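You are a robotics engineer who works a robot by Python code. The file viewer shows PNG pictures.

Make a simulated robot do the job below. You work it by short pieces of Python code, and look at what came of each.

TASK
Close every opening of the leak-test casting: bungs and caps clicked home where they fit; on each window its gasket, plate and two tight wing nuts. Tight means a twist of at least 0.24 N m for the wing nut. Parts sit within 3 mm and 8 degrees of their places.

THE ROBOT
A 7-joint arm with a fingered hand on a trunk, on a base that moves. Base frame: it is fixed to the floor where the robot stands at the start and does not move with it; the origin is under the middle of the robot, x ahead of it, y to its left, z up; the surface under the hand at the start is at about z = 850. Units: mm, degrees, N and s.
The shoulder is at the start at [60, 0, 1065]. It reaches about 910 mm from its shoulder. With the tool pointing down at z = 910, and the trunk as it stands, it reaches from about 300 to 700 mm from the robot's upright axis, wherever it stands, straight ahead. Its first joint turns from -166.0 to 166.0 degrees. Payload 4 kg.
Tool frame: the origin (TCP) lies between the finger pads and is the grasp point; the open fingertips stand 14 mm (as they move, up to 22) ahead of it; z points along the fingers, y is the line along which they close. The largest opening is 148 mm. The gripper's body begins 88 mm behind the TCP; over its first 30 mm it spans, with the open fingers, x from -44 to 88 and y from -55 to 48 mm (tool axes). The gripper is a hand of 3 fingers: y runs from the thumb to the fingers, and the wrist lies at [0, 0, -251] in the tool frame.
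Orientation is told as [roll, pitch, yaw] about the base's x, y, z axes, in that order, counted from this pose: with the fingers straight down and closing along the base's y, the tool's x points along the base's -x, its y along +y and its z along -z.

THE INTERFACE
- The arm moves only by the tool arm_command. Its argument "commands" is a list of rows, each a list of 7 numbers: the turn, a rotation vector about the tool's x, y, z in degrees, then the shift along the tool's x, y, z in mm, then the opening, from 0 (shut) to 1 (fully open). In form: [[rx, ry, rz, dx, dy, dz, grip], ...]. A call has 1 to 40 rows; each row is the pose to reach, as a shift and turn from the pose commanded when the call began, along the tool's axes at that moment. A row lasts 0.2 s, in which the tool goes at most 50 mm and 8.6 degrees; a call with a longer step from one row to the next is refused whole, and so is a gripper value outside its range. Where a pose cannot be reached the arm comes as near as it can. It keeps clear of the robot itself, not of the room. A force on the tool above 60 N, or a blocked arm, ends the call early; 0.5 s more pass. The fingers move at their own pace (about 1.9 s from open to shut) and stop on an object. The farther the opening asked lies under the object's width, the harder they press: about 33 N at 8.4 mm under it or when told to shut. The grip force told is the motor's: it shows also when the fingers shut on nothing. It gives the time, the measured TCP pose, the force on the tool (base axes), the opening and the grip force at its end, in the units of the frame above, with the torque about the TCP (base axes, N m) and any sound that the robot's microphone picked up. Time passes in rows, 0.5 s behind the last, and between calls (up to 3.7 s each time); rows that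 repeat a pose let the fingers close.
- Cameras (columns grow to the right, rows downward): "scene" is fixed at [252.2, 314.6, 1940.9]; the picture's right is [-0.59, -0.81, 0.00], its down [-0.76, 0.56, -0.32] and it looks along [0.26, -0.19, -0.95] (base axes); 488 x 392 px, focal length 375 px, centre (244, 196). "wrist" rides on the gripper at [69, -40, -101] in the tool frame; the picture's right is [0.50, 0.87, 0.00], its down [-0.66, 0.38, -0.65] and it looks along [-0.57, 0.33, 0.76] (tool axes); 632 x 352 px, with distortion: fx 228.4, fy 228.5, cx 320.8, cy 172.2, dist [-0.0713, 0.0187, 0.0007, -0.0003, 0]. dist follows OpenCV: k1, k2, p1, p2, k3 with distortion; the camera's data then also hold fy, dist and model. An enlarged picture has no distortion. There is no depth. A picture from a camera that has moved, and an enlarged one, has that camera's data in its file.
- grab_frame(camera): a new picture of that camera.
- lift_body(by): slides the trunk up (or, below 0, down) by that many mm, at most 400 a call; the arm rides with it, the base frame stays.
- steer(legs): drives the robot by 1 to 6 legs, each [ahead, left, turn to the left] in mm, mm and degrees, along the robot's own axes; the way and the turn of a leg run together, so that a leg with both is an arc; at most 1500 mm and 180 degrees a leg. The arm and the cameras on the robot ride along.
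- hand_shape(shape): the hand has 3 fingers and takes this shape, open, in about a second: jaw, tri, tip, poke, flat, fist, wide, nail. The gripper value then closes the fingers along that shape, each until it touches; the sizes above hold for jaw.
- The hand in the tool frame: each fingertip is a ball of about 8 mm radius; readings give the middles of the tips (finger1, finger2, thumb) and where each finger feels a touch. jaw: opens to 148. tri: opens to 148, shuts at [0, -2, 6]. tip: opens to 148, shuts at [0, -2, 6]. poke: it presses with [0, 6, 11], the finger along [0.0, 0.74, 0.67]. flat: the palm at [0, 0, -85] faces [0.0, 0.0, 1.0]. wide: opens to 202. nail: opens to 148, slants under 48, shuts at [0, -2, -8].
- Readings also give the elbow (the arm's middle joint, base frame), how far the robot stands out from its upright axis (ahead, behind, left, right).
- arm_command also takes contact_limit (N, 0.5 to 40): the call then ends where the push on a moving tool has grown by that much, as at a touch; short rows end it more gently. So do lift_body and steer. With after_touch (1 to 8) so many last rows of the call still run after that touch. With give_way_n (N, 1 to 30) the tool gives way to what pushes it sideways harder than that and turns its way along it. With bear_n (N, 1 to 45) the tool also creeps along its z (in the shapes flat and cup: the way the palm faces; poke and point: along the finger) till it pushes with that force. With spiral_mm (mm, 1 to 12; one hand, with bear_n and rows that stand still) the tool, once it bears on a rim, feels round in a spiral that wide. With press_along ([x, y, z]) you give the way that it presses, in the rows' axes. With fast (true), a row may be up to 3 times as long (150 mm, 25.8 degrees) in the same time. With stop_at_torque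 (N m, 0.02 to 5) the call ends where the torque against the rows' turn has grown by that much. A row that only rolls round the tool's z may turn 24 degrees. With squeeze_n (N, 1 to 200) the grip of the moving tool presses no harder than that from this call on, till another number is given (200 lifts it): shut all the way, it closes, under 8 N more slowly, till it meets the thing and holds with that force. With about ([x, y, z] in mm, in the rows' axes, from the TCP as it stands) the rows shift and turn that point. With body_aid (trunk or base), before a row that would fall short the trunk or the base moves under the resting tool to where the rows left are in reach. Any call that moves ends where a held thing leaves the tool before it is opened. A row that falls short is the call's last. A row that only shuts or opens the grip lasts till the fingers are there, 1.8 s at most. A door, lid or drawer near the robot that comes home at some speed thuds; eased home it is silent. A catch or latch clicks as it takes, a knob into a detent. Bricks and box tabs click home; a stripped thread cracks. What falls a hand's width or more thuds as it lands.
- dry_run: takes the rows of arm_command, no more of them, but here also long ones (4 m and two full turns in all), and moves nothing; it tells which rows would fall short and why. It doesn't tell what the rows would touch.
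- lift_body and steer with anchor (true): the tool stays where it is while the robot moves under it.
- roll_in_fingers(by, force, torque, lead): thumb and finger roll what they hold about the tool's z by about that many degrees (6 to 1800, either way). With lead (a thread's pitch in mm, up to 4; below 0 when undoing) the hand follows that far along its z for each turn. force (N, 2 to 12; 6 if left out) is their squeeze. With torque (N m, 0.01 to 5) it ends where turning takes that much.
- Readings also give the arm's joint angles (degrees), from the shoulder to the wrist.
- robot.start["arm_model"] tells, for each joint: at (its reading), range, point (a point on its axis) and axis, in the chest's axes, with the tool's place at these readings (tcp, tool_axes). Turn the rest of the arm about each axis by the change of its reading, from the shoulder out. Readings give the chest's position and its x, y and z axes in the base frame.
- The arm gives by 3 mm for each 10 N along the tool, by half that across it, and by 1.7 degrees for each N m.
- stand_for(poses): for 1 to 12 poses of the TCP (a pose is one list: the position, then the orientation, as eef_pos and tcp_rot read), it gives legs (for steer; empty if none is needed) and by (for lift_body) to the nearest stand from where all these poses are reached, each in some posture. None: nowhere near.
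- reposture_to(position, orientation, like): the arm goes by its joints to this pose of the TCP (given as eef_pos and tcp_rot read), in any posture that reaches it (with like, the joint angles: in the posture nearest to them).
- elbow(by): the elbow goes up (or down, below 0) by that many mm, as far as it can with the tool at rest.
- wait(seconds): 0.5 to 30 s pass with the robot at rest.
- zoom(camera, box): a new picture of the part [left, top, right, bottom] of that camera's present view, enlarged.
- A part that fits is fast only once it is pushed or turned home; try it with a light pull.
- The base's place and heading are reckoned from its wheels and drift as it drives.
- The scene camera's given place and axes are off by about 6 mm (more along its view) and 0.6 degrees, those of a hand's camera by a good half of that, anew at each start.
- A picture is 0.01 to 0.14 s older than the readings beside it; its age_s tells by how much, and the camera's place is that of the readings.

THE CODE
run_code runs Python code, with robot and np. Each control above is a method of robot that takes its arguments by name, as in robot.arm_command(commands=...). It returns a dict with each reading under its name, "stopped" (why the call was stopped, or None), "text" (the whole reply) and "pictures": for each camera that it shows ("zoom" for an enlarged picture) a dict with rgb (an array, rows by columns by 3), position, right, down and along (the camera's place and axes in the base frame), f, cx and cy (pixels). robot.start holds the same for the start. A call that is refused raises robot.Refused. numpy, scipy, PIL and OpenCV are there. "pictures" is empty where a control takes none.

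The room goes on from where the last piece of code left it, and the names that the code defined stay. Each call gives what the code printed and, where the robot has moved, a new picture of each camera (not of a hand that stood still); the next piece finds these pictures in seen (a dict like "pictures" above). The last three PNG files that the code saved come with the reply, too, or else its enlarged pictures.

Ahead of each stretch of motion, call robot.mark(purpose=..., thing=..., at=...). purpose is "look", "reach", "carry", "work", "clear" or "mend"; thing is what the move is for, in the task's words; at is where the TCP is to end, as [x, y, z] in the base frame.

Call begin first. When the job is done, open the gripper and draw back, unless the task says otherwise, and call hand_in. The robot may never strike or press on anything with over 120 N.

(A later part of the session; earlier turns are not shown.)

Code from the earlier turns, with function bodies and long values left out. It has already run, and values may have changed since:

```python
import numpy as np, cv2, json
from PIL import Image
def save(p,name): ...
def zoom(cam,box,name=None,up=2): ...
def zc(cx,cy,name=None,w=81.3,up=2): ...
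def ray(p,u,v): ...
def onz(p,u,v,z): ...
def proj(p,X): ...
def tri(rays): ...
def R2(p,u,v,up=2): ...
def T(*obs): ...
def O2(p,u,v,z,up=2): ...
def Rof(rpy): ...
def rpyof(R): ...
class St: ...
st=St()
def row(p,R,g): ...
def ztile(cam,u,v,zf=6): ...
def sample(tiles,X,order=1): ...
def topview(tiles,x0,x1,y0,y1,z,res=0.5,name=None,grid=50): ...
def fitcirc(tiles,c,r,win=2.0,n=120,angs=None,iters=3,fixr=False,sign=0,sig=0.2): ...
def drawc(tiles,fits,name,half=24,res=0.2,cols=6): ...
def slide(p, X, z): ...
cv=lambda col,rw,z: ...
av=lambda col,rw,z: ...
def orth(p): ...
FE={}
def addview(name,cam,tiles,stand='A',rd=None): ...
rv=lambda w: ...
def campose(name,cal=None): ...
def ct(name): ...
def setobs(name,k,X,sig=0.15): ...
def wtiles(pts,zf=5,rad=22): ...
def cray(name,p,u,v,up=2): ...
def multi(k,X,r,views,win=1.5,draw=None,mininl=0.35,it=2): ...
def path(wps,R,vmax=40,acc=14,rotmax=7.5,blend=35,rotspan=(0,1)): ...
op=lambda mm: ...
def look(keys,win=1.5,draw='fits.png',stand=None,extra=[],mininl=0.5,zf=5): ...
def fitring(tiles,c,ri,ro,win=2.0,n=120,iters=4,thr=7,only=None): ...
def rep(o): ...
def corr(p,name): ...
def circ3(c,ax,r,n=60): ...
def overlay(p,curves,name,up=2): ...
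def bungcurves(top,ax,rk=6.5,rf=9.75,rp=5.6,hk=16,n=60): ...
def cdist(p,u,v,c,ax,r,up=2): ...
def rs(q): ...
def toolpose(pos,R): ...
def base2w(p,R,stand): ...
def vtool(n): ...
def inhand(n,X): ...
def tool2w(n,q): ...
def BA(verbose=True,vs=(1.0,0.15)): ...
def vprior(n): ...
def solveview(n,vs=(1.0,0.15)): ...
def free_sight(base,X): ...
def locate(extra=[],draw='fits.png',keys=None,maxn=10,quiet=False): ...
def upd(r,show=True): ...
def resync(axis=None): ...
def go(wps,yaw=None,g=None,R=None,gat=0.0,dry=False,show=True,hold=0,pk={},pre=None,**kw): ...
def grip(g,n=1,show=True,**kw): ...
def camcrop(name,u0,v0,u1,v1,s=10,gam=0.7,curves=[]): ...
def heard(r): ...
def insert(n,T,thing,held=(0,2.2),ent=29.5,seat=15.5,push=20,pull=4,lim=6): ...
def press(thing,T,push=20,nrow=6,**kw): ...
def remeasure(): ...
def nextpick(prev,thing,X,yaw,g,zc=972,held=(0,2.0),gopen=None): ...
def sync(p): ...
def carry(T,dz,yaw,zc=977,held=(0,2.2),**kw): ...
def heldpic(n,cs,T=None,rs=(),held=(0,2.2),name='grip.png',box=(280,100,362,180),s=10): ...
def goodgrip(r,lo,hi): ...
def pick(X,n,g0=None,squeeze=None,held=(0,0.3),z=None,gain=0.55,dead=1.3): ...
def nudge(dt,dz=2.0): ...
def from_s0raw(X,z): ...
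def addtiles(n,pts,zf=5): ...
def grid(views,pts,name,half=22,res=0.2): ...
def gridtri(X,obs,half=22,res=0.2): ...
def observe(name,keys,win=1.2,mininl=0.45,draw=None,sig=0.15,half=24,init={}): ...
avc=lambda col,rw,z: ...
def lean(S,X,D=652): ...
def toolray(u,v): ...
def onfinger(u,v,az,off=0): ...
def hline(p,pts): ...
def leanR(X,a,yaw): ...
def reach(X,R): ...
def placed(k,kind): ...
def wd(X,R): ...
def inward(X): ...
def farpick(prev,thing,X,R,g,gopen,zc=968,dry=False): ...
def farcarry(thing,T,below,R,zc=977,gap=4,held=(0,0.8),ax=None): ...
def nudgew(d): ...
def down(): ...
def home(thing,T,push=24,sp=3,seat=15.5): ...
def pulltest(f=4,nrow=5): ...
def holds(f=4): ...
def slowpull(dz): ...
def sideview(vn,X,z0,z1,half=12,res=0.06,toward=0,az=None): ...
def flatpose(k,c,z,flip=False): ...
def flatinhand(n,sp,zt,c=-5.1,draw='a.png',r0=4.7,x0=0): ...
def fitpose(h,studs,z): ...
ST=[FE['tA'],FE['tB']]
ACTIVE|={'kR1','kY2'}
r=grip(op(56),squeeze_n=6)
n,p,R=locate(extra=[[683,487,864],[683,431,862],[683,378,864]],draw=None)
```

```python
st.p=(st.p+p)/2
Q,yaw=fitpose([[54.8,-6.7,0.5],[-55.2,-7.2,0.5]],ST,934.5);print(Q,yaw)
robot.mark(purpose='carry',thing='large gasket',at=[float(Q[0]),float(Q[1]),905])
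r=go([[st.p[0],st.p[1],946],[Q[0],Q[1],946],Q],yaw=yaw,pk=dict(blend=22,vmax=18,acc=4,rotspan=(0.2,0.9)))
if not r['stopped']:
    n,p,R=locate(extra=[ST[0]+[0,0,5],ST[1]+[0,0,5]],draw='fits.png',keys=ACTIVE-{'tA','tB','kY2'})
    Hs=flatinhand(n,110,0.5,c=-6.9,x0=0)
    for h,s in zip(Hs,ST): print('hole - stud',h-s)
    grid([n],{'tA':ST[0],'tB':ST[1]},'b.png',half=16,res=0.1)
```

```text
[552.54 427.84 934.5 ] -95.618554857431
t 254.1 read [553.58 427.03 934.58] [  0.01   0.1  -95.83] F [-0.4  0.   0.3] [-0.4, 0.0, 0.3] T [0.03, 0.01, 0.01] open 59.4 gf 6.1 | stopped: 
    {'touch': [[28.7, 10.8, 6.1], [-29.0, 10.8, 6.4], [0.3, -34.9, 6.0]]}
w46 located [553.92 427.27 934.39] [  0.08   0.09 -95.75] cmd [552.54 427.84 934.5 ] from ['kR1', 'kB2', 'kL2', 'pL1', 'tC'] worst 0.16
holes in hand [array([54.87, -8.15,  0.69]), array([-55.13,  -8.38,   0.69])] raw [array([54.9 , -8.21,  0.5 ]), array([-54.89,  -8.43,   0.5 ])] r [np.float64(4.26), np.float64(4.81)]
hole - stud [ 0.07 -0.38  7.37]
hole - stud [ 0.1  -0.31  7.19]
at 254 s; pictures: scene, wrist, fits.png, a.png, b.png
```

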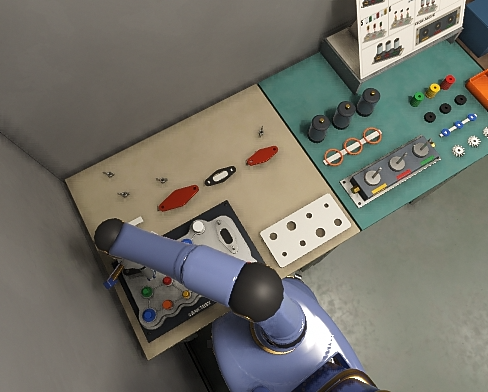

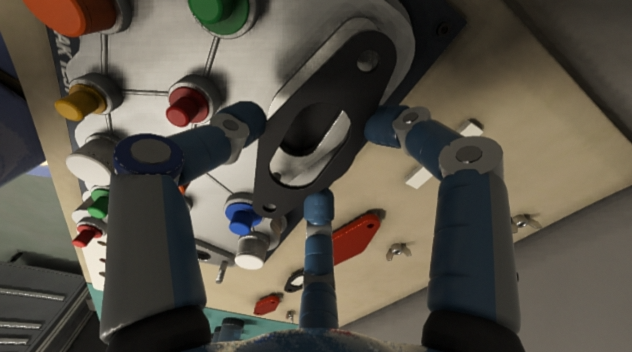

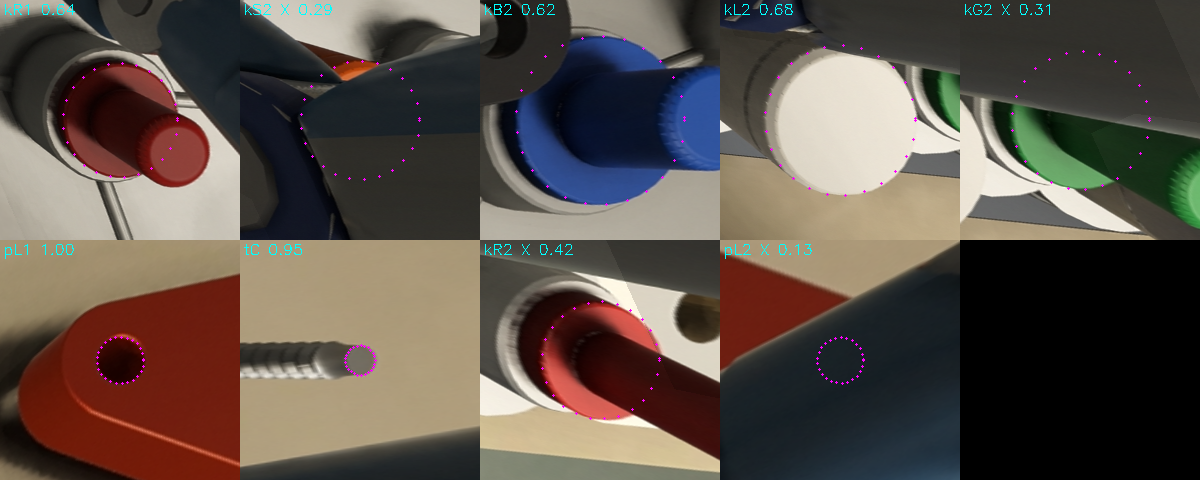

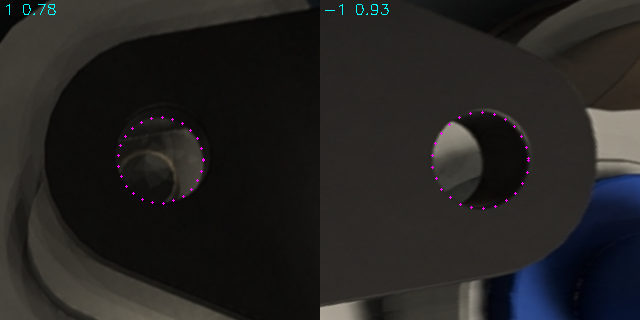

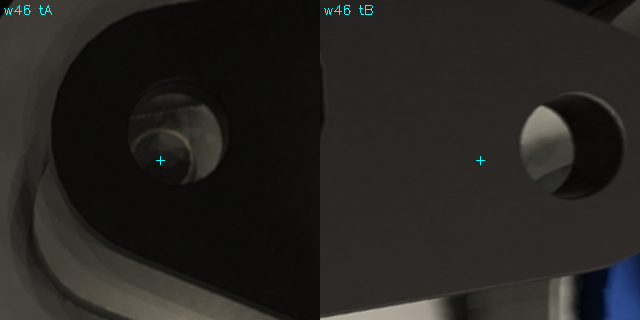

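```python
st.p=st.p+0.7*(p-st.p)
r=go([st.p+[0,0.5,-3],[st.p[0],st.p[1]+0.5,904.5]],pk=dict(vmax=3.5,acc=2,blend=1),contact_limit=2.2)
n,p,R=locate(extra=[ST[0]-[0,0,15],ST[1]-[0,0,15]],draw=None,keys=ACTIVE-{'tA','tB','kY2'})
zoom('wrist',[215,20,425,230],'b.png')
```

```text
t 256.6 read [553.99 428.73 906.58] [  0.01   0.1  -95.83] F [-0.1 -0.3  1.2] [-0.1, -0.3, 1.2] T [0.01, 0.01, 0.01] open 60.3 gf 5.8 | stopped: 
    {'touch': [[29.0, 11.1, 5.4], [-28.8, 11.4, 5.8], [-0.9, -34.8, 5.8]]}
w47 located [554.02 428.52 905.1 ] [  0.06   0.06 -95.78] cmd [553.51 427.94 904.5 ] from ['kB2', 'pL1', 'kL2', 'kG2', 'tC'] worst 0.22
at 257 s; pictures: scene, wrist, b.png
```

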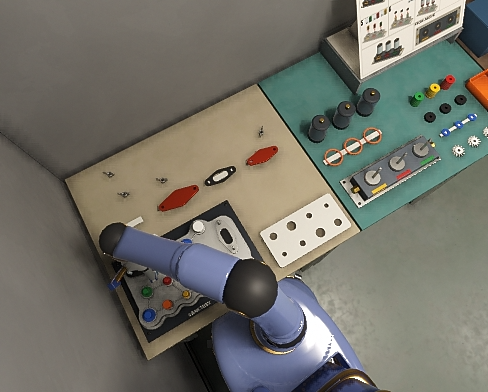

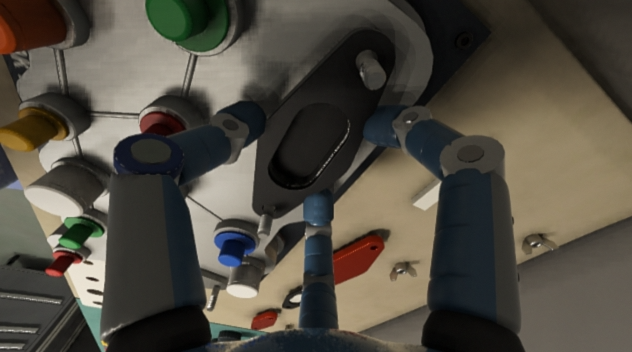

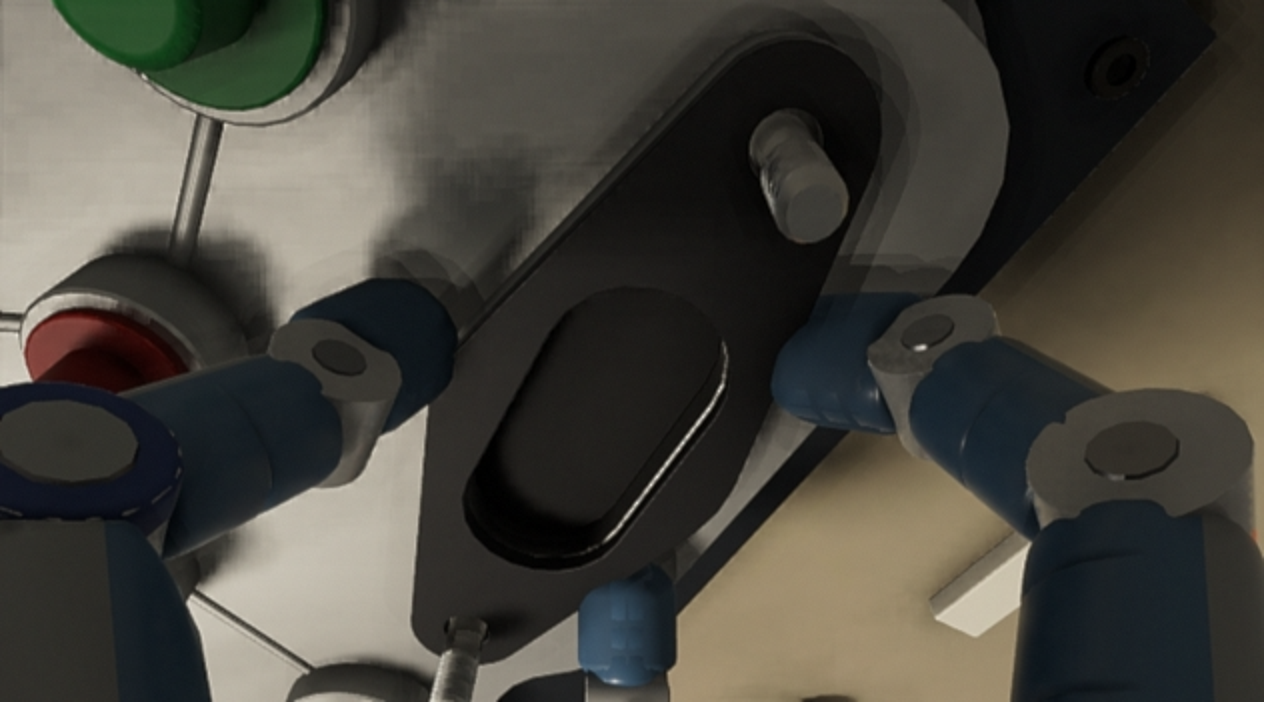

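```python
ACTIVE-={'pL1','pL2'}
st.p=(st.p+p)/2
robot.mark(purpose='clear',thing='large gasket',at=[float(st.p[0]),float(st.p[1]),950]);grip(op(72),show=False)
Q,yaw=flatpose('pL',-7.0,867.5);print(Q,yaw)
robot.mark(purpose='reach',thing='large plate',at=[float(v) for v in Q])
r=go([[st.p[0],st.p[1],962],[Q[0],Q[1],950],Q],yaw=yaw,g=op(80),gat=0.2,pk=dict(blend=36,vmax=36,acc=11,rotspan=(0.2,0.85)))
n,p,R=locate(extra=[FE['pL1'],FE['pL2']],draw=None)
Hs=flatinhand(n,110,-1.8,c=-7,r0=4.8)
```

```text
[676.27 257.47 867.5 ] -93.59422342294769
t 260.9 read [675.32 257.27 867.31] [ -0.39  -0.1  -93.73] F [ 0.  -0.3  0.3] [0.0, -0.3, 0.3] T [-0.01, 0.0, -0.03] open 79.6 gf 0.0 | stopped: 
w48 located [675.79 257.62 866.18] [ -0.37  -0.01 -93.72] cmd [676.27 257.47 867.5 ] from ['gS2'] worst 0.01
holes in hand [array([55.48, -6.38, -3.42]), array([-54.52,  -6.34,  -3.42])] raw [array([55.27, -5.86, -1.81]), array([-56.54,  -5.82,  -1.81])] r [np.float64(4.94), np.float64(4.86)]
at 261 s; pictures: scene, wrist, a.png
```

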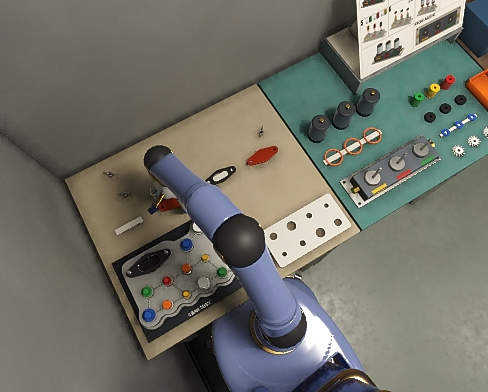

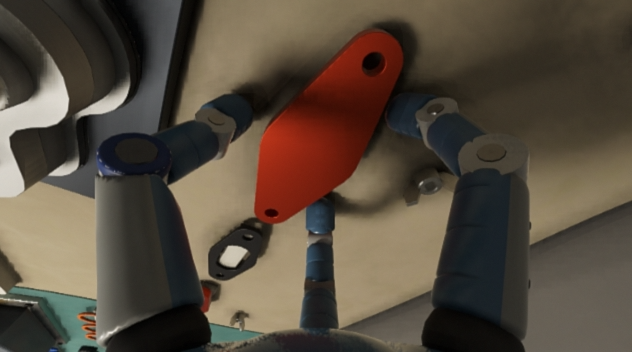

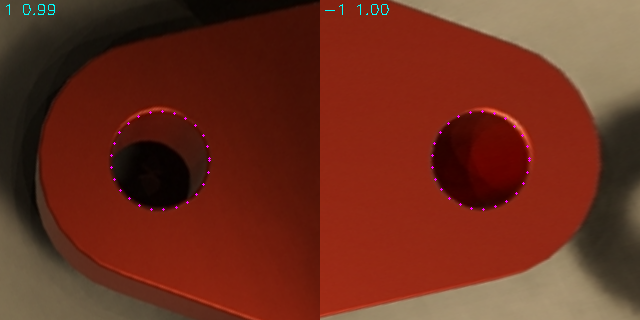

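```python
st.p=(st.p+p)/2
d=np.array([0,0,0.8]);r=robot.arm_command(commands=[row(st.p+d,st.R,op(72)),row(st.p+d,st.R,op(53))],squeeze_n=11);st.p=st.p+d;st.g=op(53);upd(r)
n,p,R=locate(extra=[FE['pL1'],FE['pL2']],draw=None)
Hs=flatinhand(n,110,-3,c=-7,r0=4.8)
if goodgrip(r,55,65):
    h=[inhand(n,x) for x in Hs];zt=(h[0][2]+h[1][2])/2
    Q,yaw=fitpose(h,ST,926.4+3+8.7+zt);print(Q,yaw)
    robot.mark(purpose='carry',thing='large plate',at=[float(Q[0]),float(Q[1]),910])
    r=go([[st.p[0],st.p[1],950],[Q[0],Q[1],950],Q],yaw=yaw,pk=dict(blend=22,vmax=22,acc=5,rotspan=(0.2,0.9)))
    if not r['stopped']:
        n,p,R=locate(extra=[ST[0]+[0,0,8],ST[1]+[0,0,8]],draw=None,keys=ACTIVE-{'tA','tB','kY2'})
        Hs=flatinhand(n,110,zt,c=(h[0][1]+h[1][1])/2,x0=(h[0][0]+h[1][0])/2,r0=4.8)
        for h_,s in zip(Hs,ST): print('hole - stud',h_-s)
        grid([n],{'tA':ST[0],'tB':ST[1]},'b.png',half=16,res=0.1)
```

```text
t 262.5 read [674.12 256.77 867.91] [ -0.29   0.1  -93.63] F [ 0.8 -0.1  0.2] [0.8, -0.1, 0.2] T [0.01, -0.02, 0.02] open 58.9 gf 11.6 | stopped: 
    {'touch': [[26.1, 13.0, 5.4], [-25.0, 12.1, 4.1], [0.8, -34.9, 4.6]]}
w49 located [674.87 256.48 866.87] [ -0.33   0.04 -93.6 ] cmd [676.03 257.54 867.64] from ['gS2'] worst 0.00
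holes in hand [array([56.31, -6.73, -2.78]), array([-53.66,  -9.16,  -2.76])] raw [array([56.34, -6.8 , -3.  ]), array([-53.38,  -9.23,  -2.99])] r [np.float64(4.86), np.float64(4.79)]
grip ok [[27.0, 18.3, 3.9], [-25.6, 16.7, 3.8], [0.1, -39.4, 6.3]]
[553.42 426.36 935.33] -94.6097315749244
t 266.5 read [553.68 426.83 935.48] [  0.01  -0.1  -94.73] F [-0.1  0.4 -1.2] [-0.1, 0.4, -1.2] T [-0.01, -0.02, 0.0] open 58.1 gf 10.9 | stopped: 
    {'touch': [[27.1, 10.6, 4.5], [-25.6, 10.0, 5.2], [1.3, -35.9, 6.1]]}
w50 located [553.24 427.13 935.16] [  0.01  -0.16 -94.7 ] cmd [553.42 426.36 935.33] from ['kR1', 'kL2', 'tC', 'kB2'] worst 0.12
holes in hand [array([56.88, -8.53, -2.05]), array([-53.09, -11.04,  -2.05])] raw [array([56.97, -8.74, -2.77]), array([-52.2 , -11.23,  -2.77])] r [np.float64(4.71), np.float64(4.8)]
hole - stud [-1.85  1.46 10.65]
hole - stud [-2.08  1.55 10.94]
at 267 s; pictures: scene, wrist, a.png, b.png
```

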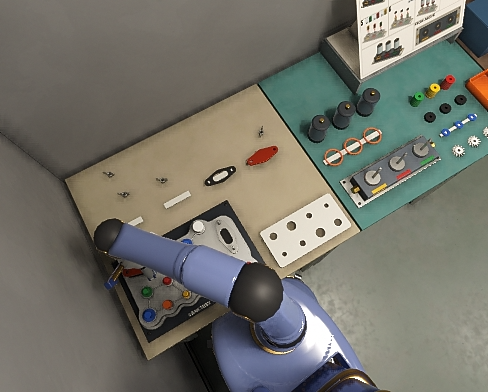

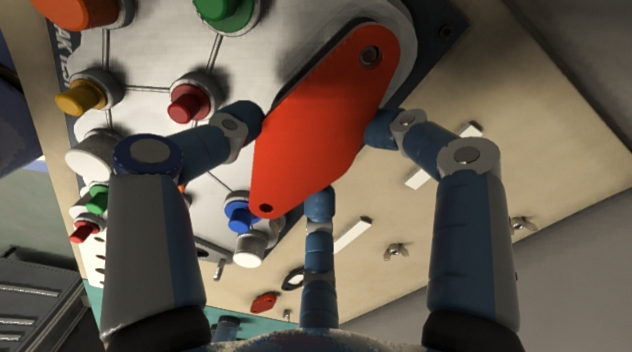

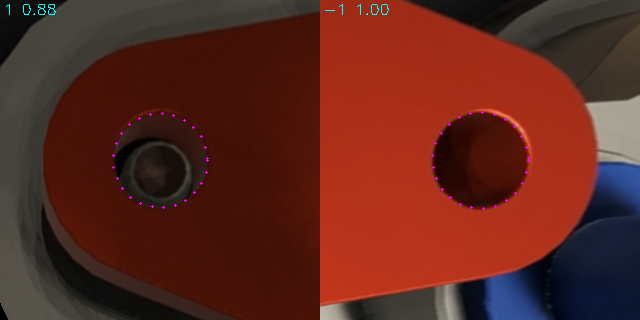

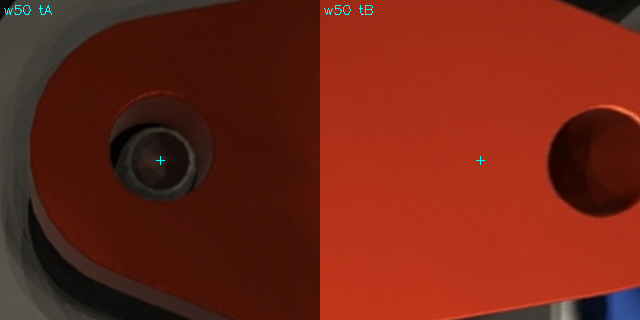

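```python
st.p=st.p+0.6*(p-st.p)
nudgew([1.7,-1.5,-0.5])
def checkflat(sp,h,ST,r0=4.8):
    n,p,R=locate(extra=[ST[0]+[0,0,8],ST[1]+[0,0,8]],draw=None,keys=ACTIVE-{'kY2'}-set(k for k in('tA','tB','tC','tD') if any(np.allclose(FE[k],s) for s in ST)))
    Hs=flatinhand(n,sp,(h[0][2]+h[1][2])/2,c=(h[0][1]+h[1][1])/2,x0=(h[0][0]+h[1][0])/2,r0=r0)
    E=[h_-s for h_,s in zip(Hs,ST)];print('hole - stud',E)
    return n,p,R,[inhand(n,x) for x in Hs],E
h=[inhand(n,x) for x in Hs]
n,p,R,h,E=checkflat(110,h,ST)
if max(np.linalg.norm(e[:2]) for e in E)<1.1:
    st.p=st.p+0.7*(p-st.p);e=(E[0]+E[1])/2*0.5;e[2]=0
    r=go([st.p-e+[0,0,-2],[st.p[0]-e[0],st.p[1]-e[1],909.5]],pk=dict(vmax=3.5,acc=2,blend=1),contact_limit=3)
    zoom('wrist',[215,20,425,230],'b.png')
```

```text
w51 located [555.14 425.47 934.71] [  0.01  -0.12 -94.67] cmd [555.01 425.32 934.73] from ['kL2', 'tC', 'kR1', 'kB2'] worst 0.14
holes in hand [array([56.89, -8.5 , -2.05]), array([-53.08, -11.04,  -2.05])] raw [array([56.89, -8.5 , -2.05]), array([-53.08, -11.04,  -2.05])] r [np.float64(4.69), np.float64(4.83)]
hole - stud [array([ 0.06, -0.2 , 10.23]), array([-0.15, -0.11, 10.46])]
t 269.1 read [554.59 425.03 919.48] [  0.01  -0.1  -94.73] F [-0.4 -0.2 -1.6] [-0.4, -0.2, -1.6] T [-0.02, -0.01, 0.01] open 58.2 gf 11.0 | stopped: stopped in row 8: the force on the tool changed by as much as was asked; the commanded pose now lies on the ro
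    {'touch': [[26.8, 11.0, 5.1], [-25.4, 10.0, 4.9], [1.3, -35.7, 6.1]]}
at 269 s; pictures: scene, wrist, a.png, b.png
```

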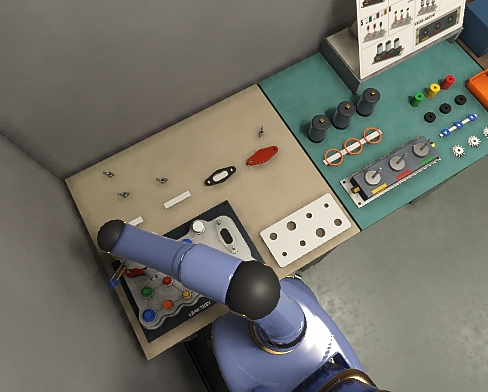

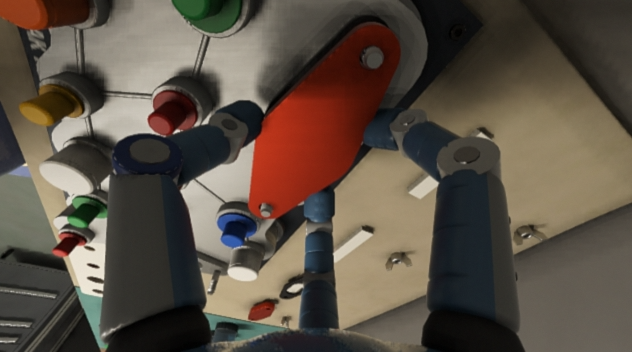

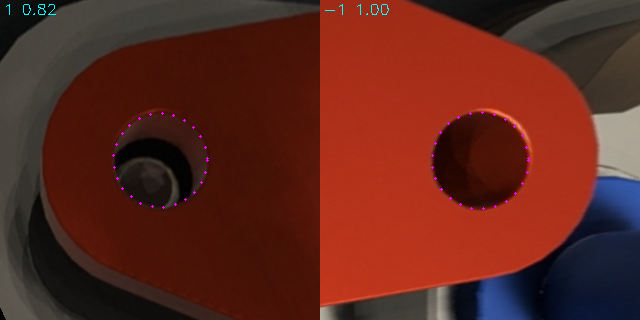

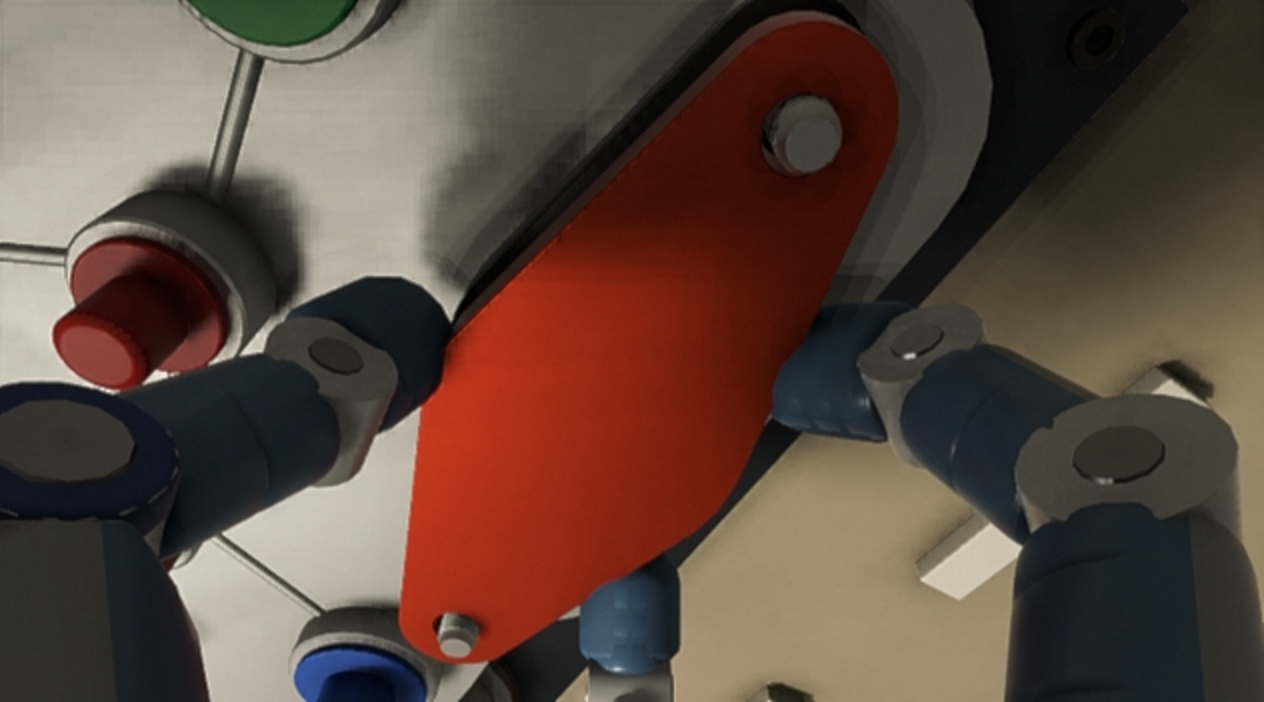

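```python
r=go([[st.p[0],st.p[1],909.0]],pk=dict(vmax=3.5,acc=2),contact_limit=6)
n,p,R=locate(extra=[ST[0]-[0,0,12],ST[1]-[0,0,12]],draw=None,keys=ACTIVE-{'kY2'})
Image.fromarray(np.hstack([sideview(n,FE['tB'],895,932,toward=4,half=16),sideview(n,FE['tA'],885,932,toward=4,half=16)[:617]][:1])).save('side.png')
```

```text
t 270.9 read [554.89 425.13 911.78] [  0.01  -0.1  -94.73] F [-0.1 -0.6 -1.9] [-0.1, -0.6, -1.9] T [0.0, 0.02, 0.04] open 53.1 gf 10.5 | stopped: stopped in row 5: the force on the tool changed by as much as was asked; the commanded pose now lies on the ro
    {'touch': [[23.5, 13.6, 5.7], [-22.1, 11.8, 6.1], [1.2, -34.7, 6.8]]}
w52 located [554.33 425.12 910.97] [  0.04  -0.21 -94.67] cmd [555.13 425.5  912.25] from ['tB', 'kB2', 'kG2', 'kR1', 'kL2'] worst 0.18
at 271 s; pictures: scene, wrist, side.png
```

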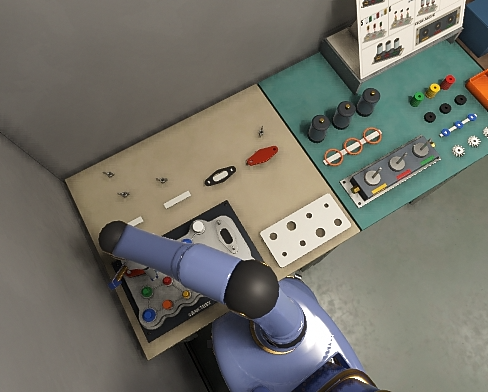

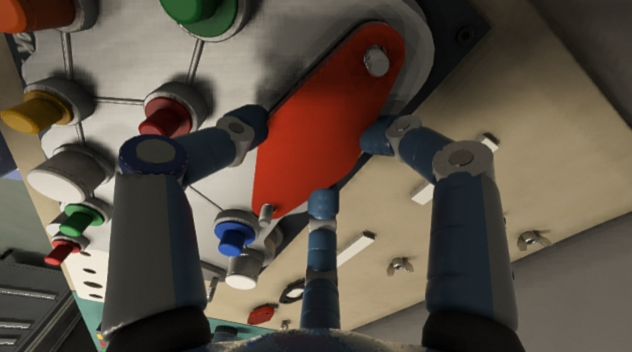

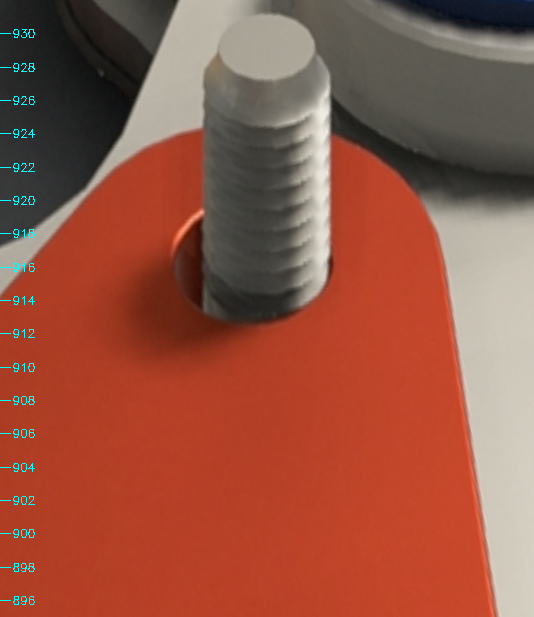

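```python
ACTIVE-={'gS2'}
st.p=(st.p+p)/2
robot.mark(purpose='clear',thing='large plate',at=[float(st.p[0]),float(st.p[1]),955]);grip(op(72),show=False,squeeze_n=6)
Q,yaw=flatpose('gS',-5.7,869.5);print(Q,yaw)
robot.mark(purpose='reach',thing='small gasket',at=[float(Q[0]),float(Q[1]),865.3])
r=go([[st.p[0],st.p[1],965],[Q[0],Q[1],955],Q],yaw=yaw,g=op(66),gat=0.25,pk=dict(blend=36,vmax=40,acc=11,rotspan=(0.2,0.85)))
n,p,R=locate(extra=[FE['gS1'],FE['gS2']],draw=None)
Hs=flatinhand(n,84,p[2]-864.5,c=-5.7)
C=(Hs[0]+Hs[1])/2;d=C-(p+R@np.array([0,-5.7,0]));d[2]=0;print('off',d)
st.p=st.p+0.5*(p-st.p);d=d*0.7
r=go([st.p+d+[0,0,-1.5],[st.p[0]+d[0],st.p[1]+d[1],863.5]],contact_limit=2.2,pk=dict(vmax=1.6,acc=1.6,blend=0.5))
n,p,R=locate(extra=[FE['gS1'],FE['gS2']],draw=None)
Hs=flatinhand(n,84,p[2]-864.5,c=-5.7)
```

```text
[660.81 114.96 869.5 ] -95.62906892044211
t 275.8 read [658.26 116.38 868.91] [ -0.09  -0.1  -95.53] F [ 0.  -0.5 -0.7] [0.0, -0.5, -0.7] T [0.02, -0.02, 0.0] open 65.8 gf 0.0 | stopped: 
w53 located [658.56 116.15 868.1 ] [ -0.13  -0.1  -95.57] cmd [660.81 114.96 869.5 ] from ['pS1', 'pS2'] worst 0.03
hole not found
Traceback (most recent call last):
  File "code98", line 10, in <module>
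    C=(Hs[0]+Hs[1])/2;d=C-(p+R@np.array([0,-5.7,0]));d[2]=0;print('off',d)
       ~~^^^
TypeError: 'NoneType' object is not subscriptable
at 276 s; pictures: scene, wrist, a.png
```

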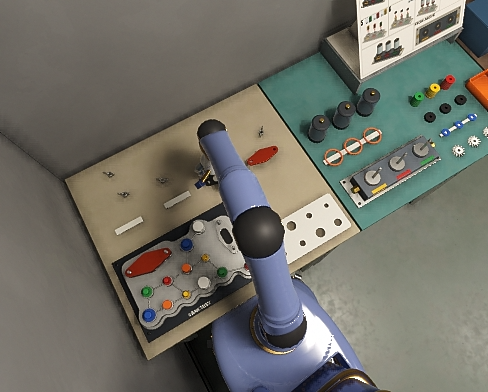

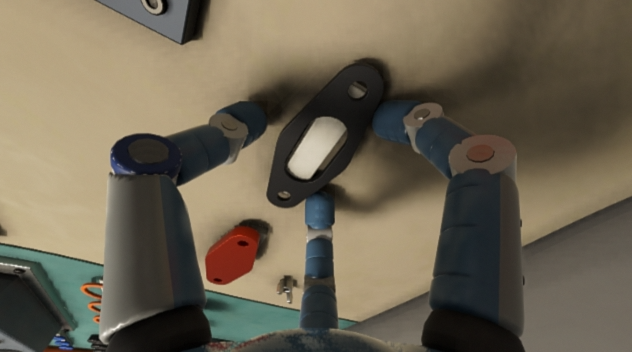

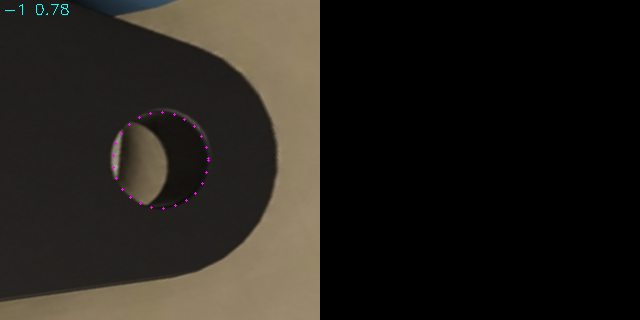

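```python
d=(Q-p)*0.7;d[2]=0
st.p=st.p+0.5*(p-st.p)
r=go([st.p+d+[0,0,-1.5],[st.p[0]+d[0],st.p[1]+d[1],863.5]],contact_limit=2.2,pk=dict(vmax=1.6,acc=1.6,blend=0.5))
n,p,R=locate(extra=[FE['gS1'],FE['gS2']],draw=None)
print([inhand(n,FE[k]) for k in('gS1','gS2')])
c_=inhand(n,(FE['gS1']+FE['gS2'])/2)
if abs(c_[0])<2 and abs(c_[1]+5.7)<2 and p[2]<866.2:
    r=grip(op(43.5),squeeze_n=6);print(r['fingertips'])
    n,p,R=locate(extra=[FE['gS1'],FE['gS2']],draw=None)
    zoom('wrist',[215,50,425,220],'b.png')
    grid([n],{k:FE[k] for k in('gS1','gS2')},'a.png',half=16,res=0.1)
```

```text
t 277.3 read [661.46 115.58 865.31] [  0.01  -0.1  -95.53] F [-0.4 -0.5  0.9] [-0.4, -0.5, 0.9] T [0.0, -0.01, 0.01] open 65.8 gf 0.0 | stopped: stopped in row 5: the force on the tool changed by as much as was asked; the commanded pose now lies on the ro
    {'touch': [None, [-35.1, 22.1, 15.7], None]}
w54 located [660.92 114.63 865.36] [ -0.07  -0.16 -95.51] cmd [661.25 114.73 865.09] from ['pS1', 'pS2'] worst 0.01
[array([42.39, -5.76,  0.95]), array([-41.71,  -5.94,   1.18])]
t 278.5 read [661.46 115.58 865.01] [ -0.09  -0.1  -95.53] F [-0.26  0.41  0.16] [0.1, -0.4, -0.8] T [0.0, 0.0, -0.04] open 51.4 gf 6.1 | stopped: 
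    {'touch': [[25.2, 9.8, 5.0], [-24.6, 10.4, 5.3], [0.0, -28.5, 5.0]]}
[[26.1, 16.0, 5.0], [-26.5, 15.5, 5.5], [0.4, -33.6, 5.7]]
w55 located [660.93 114.59 864.95] [ -0.14  -0.11 -95.51] cmd [661.25 114.73 865.09] from ['pS1', 'pS2'] worst 0.02
at 279 s; pictures: scene, wrist, b.png, a.png
```

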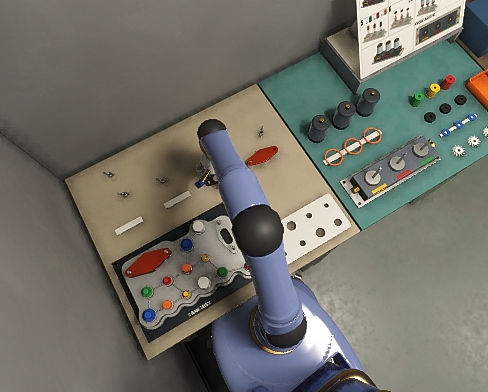

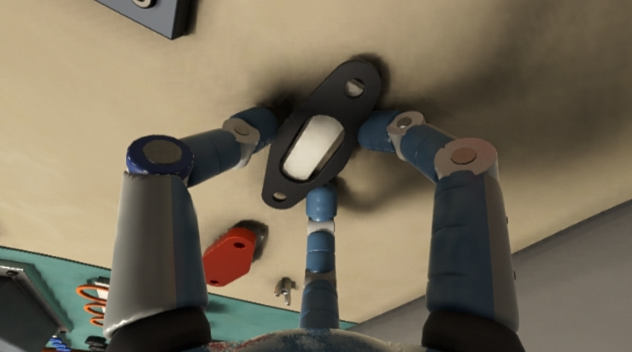

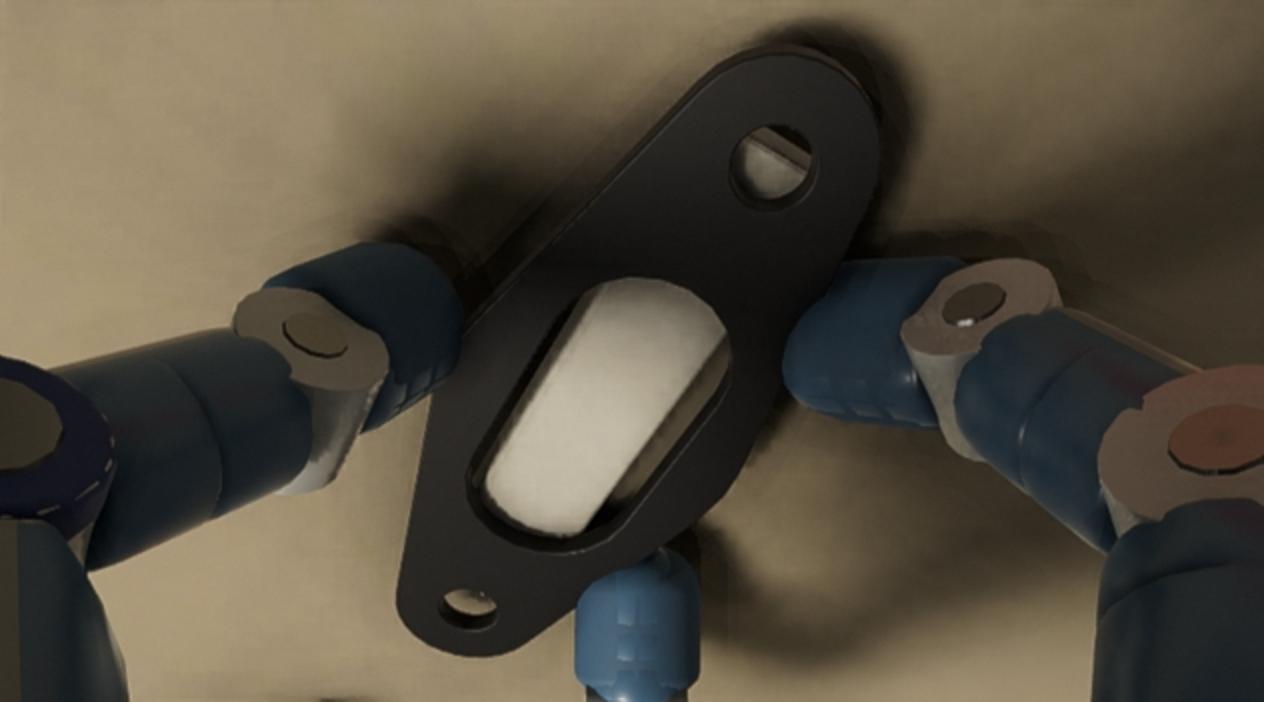

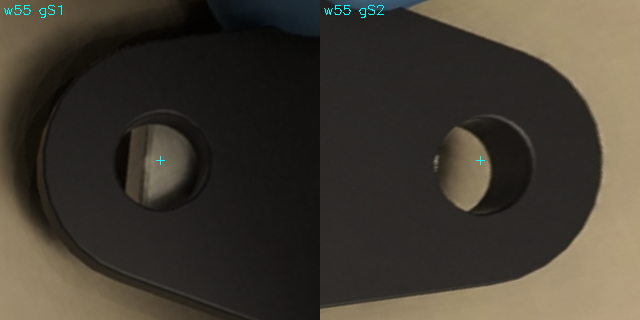

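```python
ST=[FE['tC'],FE['tD']]
h=[np.array([42.2,-6.8,0.7]),np.array([-41.8,-7.1,0.7])]
st.p=(st.p+p)/2
Q,yaw=fitpose(h,ST,934.0);print(Q,yaw)
wps=[[st.p[0],st.p[1],948],[Q[0],Q[1],948],Q];pk=dict(blend=22,vmax=18,acc=4,rotspan=(0.15,0.92))
print(go(wps,yaw=yaw,pk=pk,dry=True))
robot.mark(purpose='carry',thing='small gasket',at=[float(Q[0]),float(Q[1]),905])
r=go(wps,yaw=yaw,pk=pk)
if not r['stopped']:
    n,p,R,h,E=checkflat(84,h,ST,4.7)
    grid([n],{'tC':ST[0],'tD':ST[1]},'b.png',half=16,res=0.1)
```

```text
[480.64 206.83 934.  ] -185.6056166351296
('every row is in reach\nfingertips at the last pose, as now bent (base frame): [[503.0, 184.0, 930.0], [452.0, 190.0, 930.0], [482.0, 237.0, 929.0]]', 21)
t 283.1 read [481.08 205.76 934.97] [ -0.2   -0.19 174.57] F [ 0.   0.4 -0.8] [0.0, 0.4, -0.8] T [-0.02, -0.02, 0.03] open 51.7 gf 5.7 | stopped: 
    {'touch': [[26.1, 9.2, 6.1], [-25.4, 7.9, 4.6], [-0.5, -29.3, 5.4]]}
w56 located [481.12 205.73 934.76] [ -0.16  -0.19 174.54] cmd [480.64 206.83 934.  ] from ['kS2', 'kL2', 'kR2', 'h4', 'h3'] worst 0.14
holes in hand [array([43.31, -7.95, -0.37]), array([-40.69,  -7.54,  -0.36])] raw [array([43.05, -7.64,  0.69]), array([-41.84,  -7.22,   0.7 ])] r [np.float64(4.22), np.float64(4.93)]
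hole - stud [array([1.72, 0.05, 8.63]), array([ 1.57, -0.88,  8.9 ])]
at 283 s; pictures: scene, wrist, a.png, b.png
```

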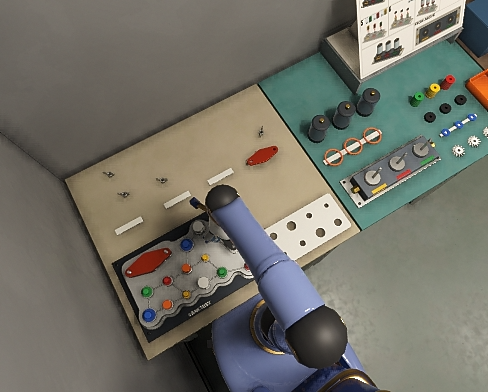

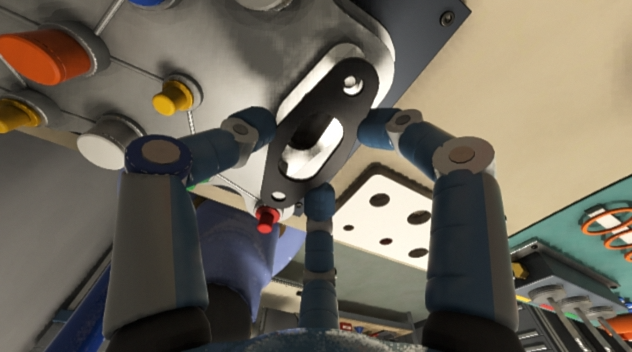

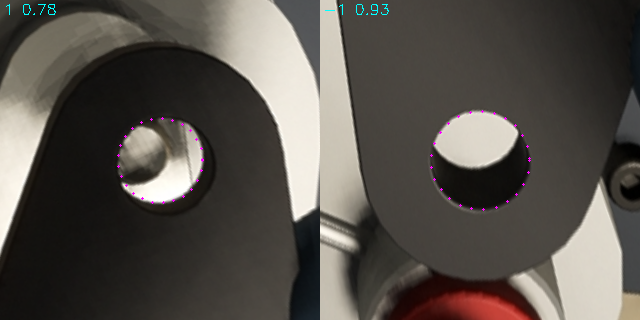

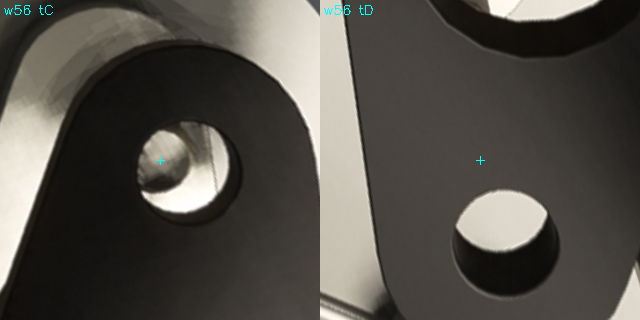

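```python
st.p=st.p+0.6*(p-st.p)
a=st.p+[-1.1,0.7,-2.5]
r=go([a,[a[0],a[1],904.3]],pk=dict(vmax=3.2,acc=2,blend=0.7),contact_limit=2.5)
n,p,R=locate(extra=[ST[0]-[0,0,15],ST[1]-[0,0,15]],draw=None,keys=ACTIVE-{'kY2'})
zoom('wrist',[215,40,425,230],'b.png')
```

```text
t 285.3 read [479.69 205.86 916.47] [ -0.2   -0.19 174.57] F [ 0.6 -0.1  0.1] [0.6, -0.1, 0.1] T [-0.04, -0.01, 0.01] open 51.7 gf 5.9 | stopped: stopped in row 9: the force on the tool changed by as much as was asked; the commanded pose now lies on the ro
    {'touch': [[25.0, 8.7, 5.2], [-24.0, 8.8, 4.6], [-0.7, -28.6, 4.5]]}
w57 located [479.95 206.39 916.66] [ -0.18  -0.2  174.52] cmd [479.83 206.87 916.45] from ['tC', 'tD', 'kR2', 'h4', 'h3', 'kL2'] worst 0.12
at 285 s; pictures: scene, wrist, b.png
```

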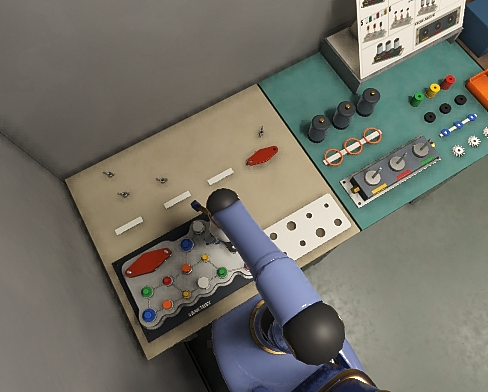

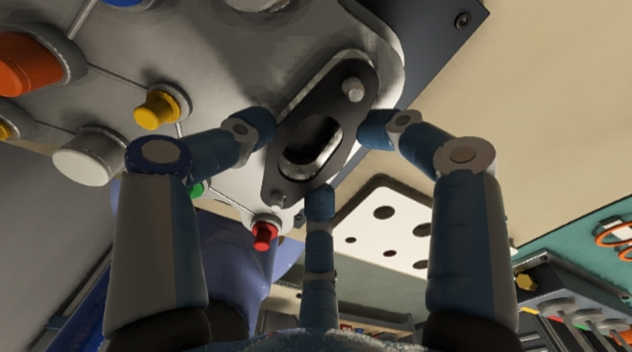

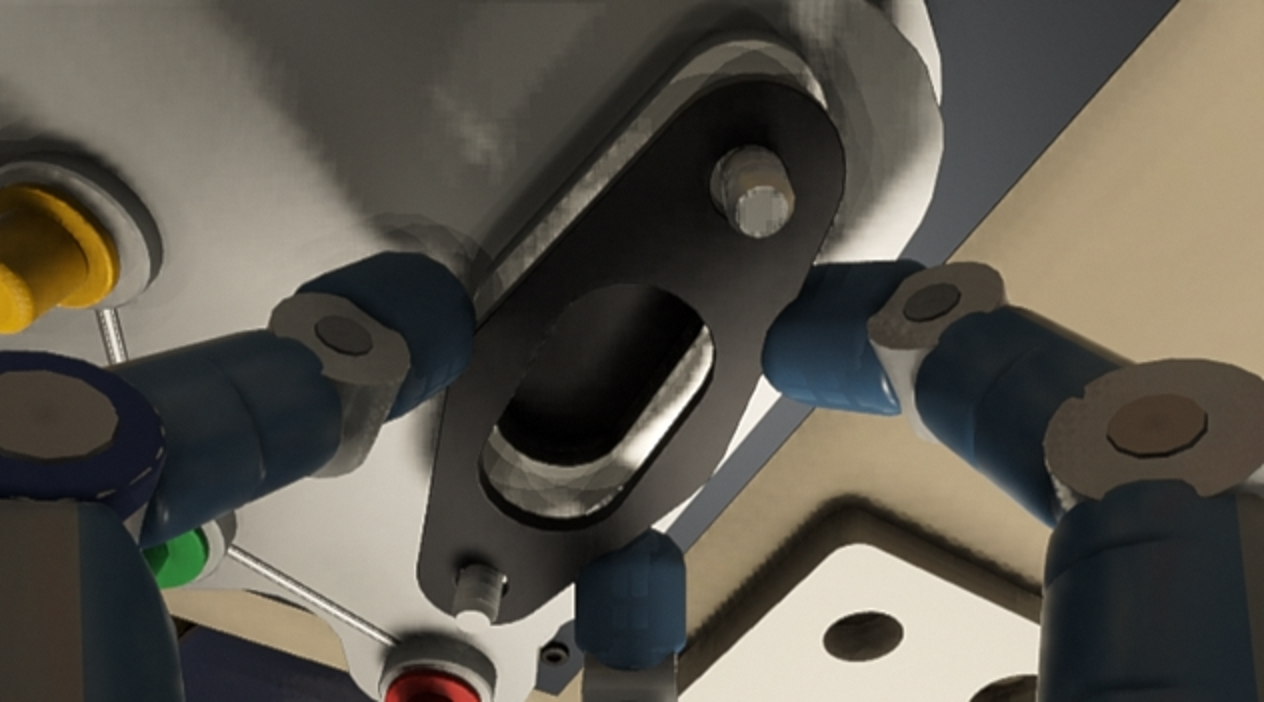

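```python
r=go([[st.p[0],st.p[1],904.8]],pk=dict(vmax=3.5,acc=2),contact_limit=5)
n,p,R=locate(extra=[ST[0]-[0,0,15],ST[1]-[0,0,15]],draw=None,keys=ACTIVE-{'kY2'})
Image.fromarray(np.hstack([sideview(n,FE['tD'],890,932,toward=4,half=16),sideview(n,FE['tC'],890,932,toward=4,half=16)])).save('side.png')
```

```text
t 286.4 read [480.79 208.26 916.47] [ -0.2   -0.19 174.67] F [-0.4  4.1 -0.3] [-0.4, 4.1, -0.3] T [0.0, -0.01, -0.02] open 43.8 gf 5.8 | stopped: stopped in row 3: the force on the tool changed by as much as was asked; the commanded pose now lies on the ro
    {'touch': [None, [-25.5, 10.6, -6.2], [1.1, -25.7, 3.9]]}
w58 located [479.74 208.6  915.26] [ -0.17  -0.21 174.63] cmd [479.83 206.87 916.55] from ['tC', 'tD', 'kR2', 'h4', 'kL2', 'h3'] worst 0.13
at 286 s; pictures: scene, wrist, side.png
```

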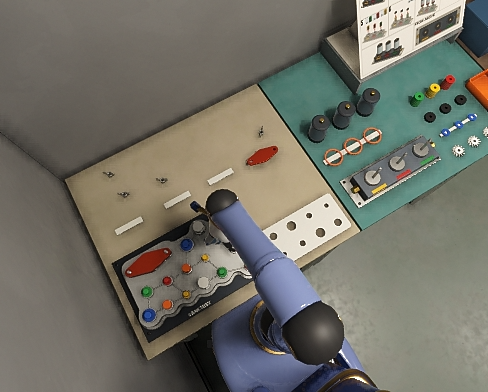

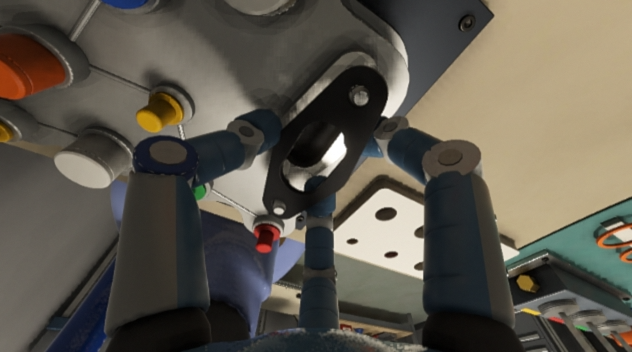

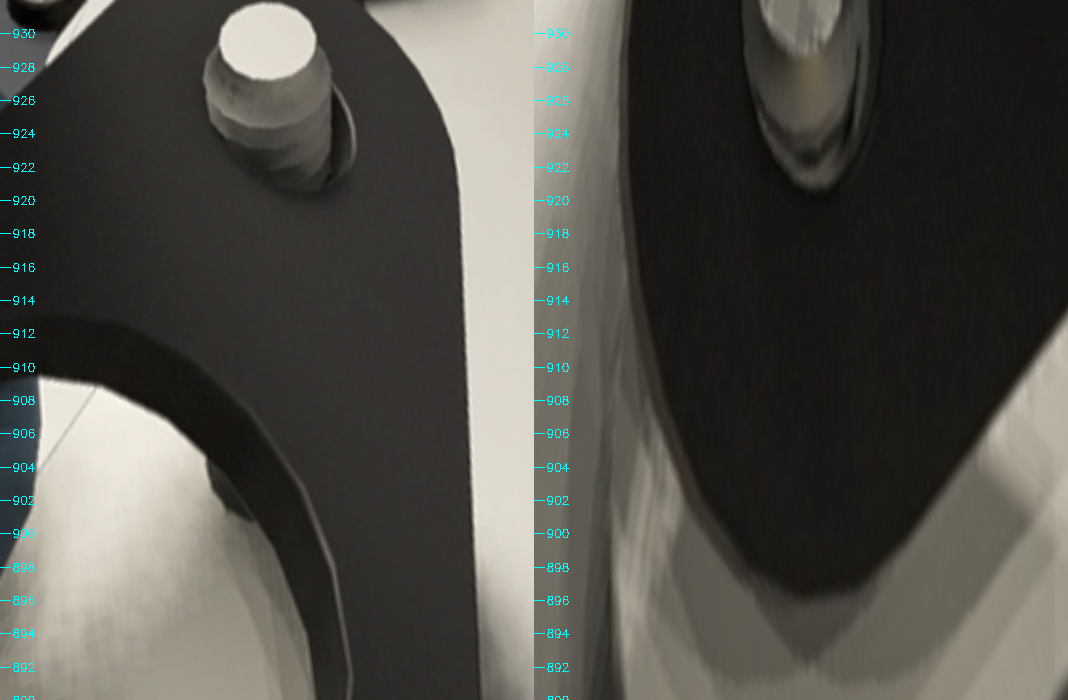

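```python
robot.mark(purpose='mend',thing='small gasket',at=[480,208,916])
r=grip(op(68));print(r['fingertips'])
n,p,R=locate(extra=[ST[0]-[0,0,15],ST[1]-[0,0,15]],draw=None,keys=ACTIVE-{'kY2'})
Image.fromarray(np.hstack([sideview(n,FE['tD'],890,932,toward=4,half=16),sideview(n,FE['tC'],890,932,toward=4,half=16)])).save('side.png')
zoom('wrist',[215,40,425,230],'b.png')
```

```text
t 288.2 read [479.09 208.96 915.27] [ -0.2   -0.19 174.57] F [ 0.08  0.96 -0.4 ] [-0.2, -0.2, -0.4] T [0.02, -0.02, -0.01] open 68.2 gf 0.1 | stopped: 
[[36.5, 21.0, 5.6], [-36.3, 21.2, 6.9], [0.0, -41.5, 5.5]]
w59 located [479.57 209.18 914.68] [ -0.17  -0.16 174.53] cmd [479.83 206.87 916.55] from ['tC', 'tD', 'kL2', 'kR2', 'h4', 'h3'] worst 0.12
at 288 s; pictures: scene, wrist, side.png, b.png
```

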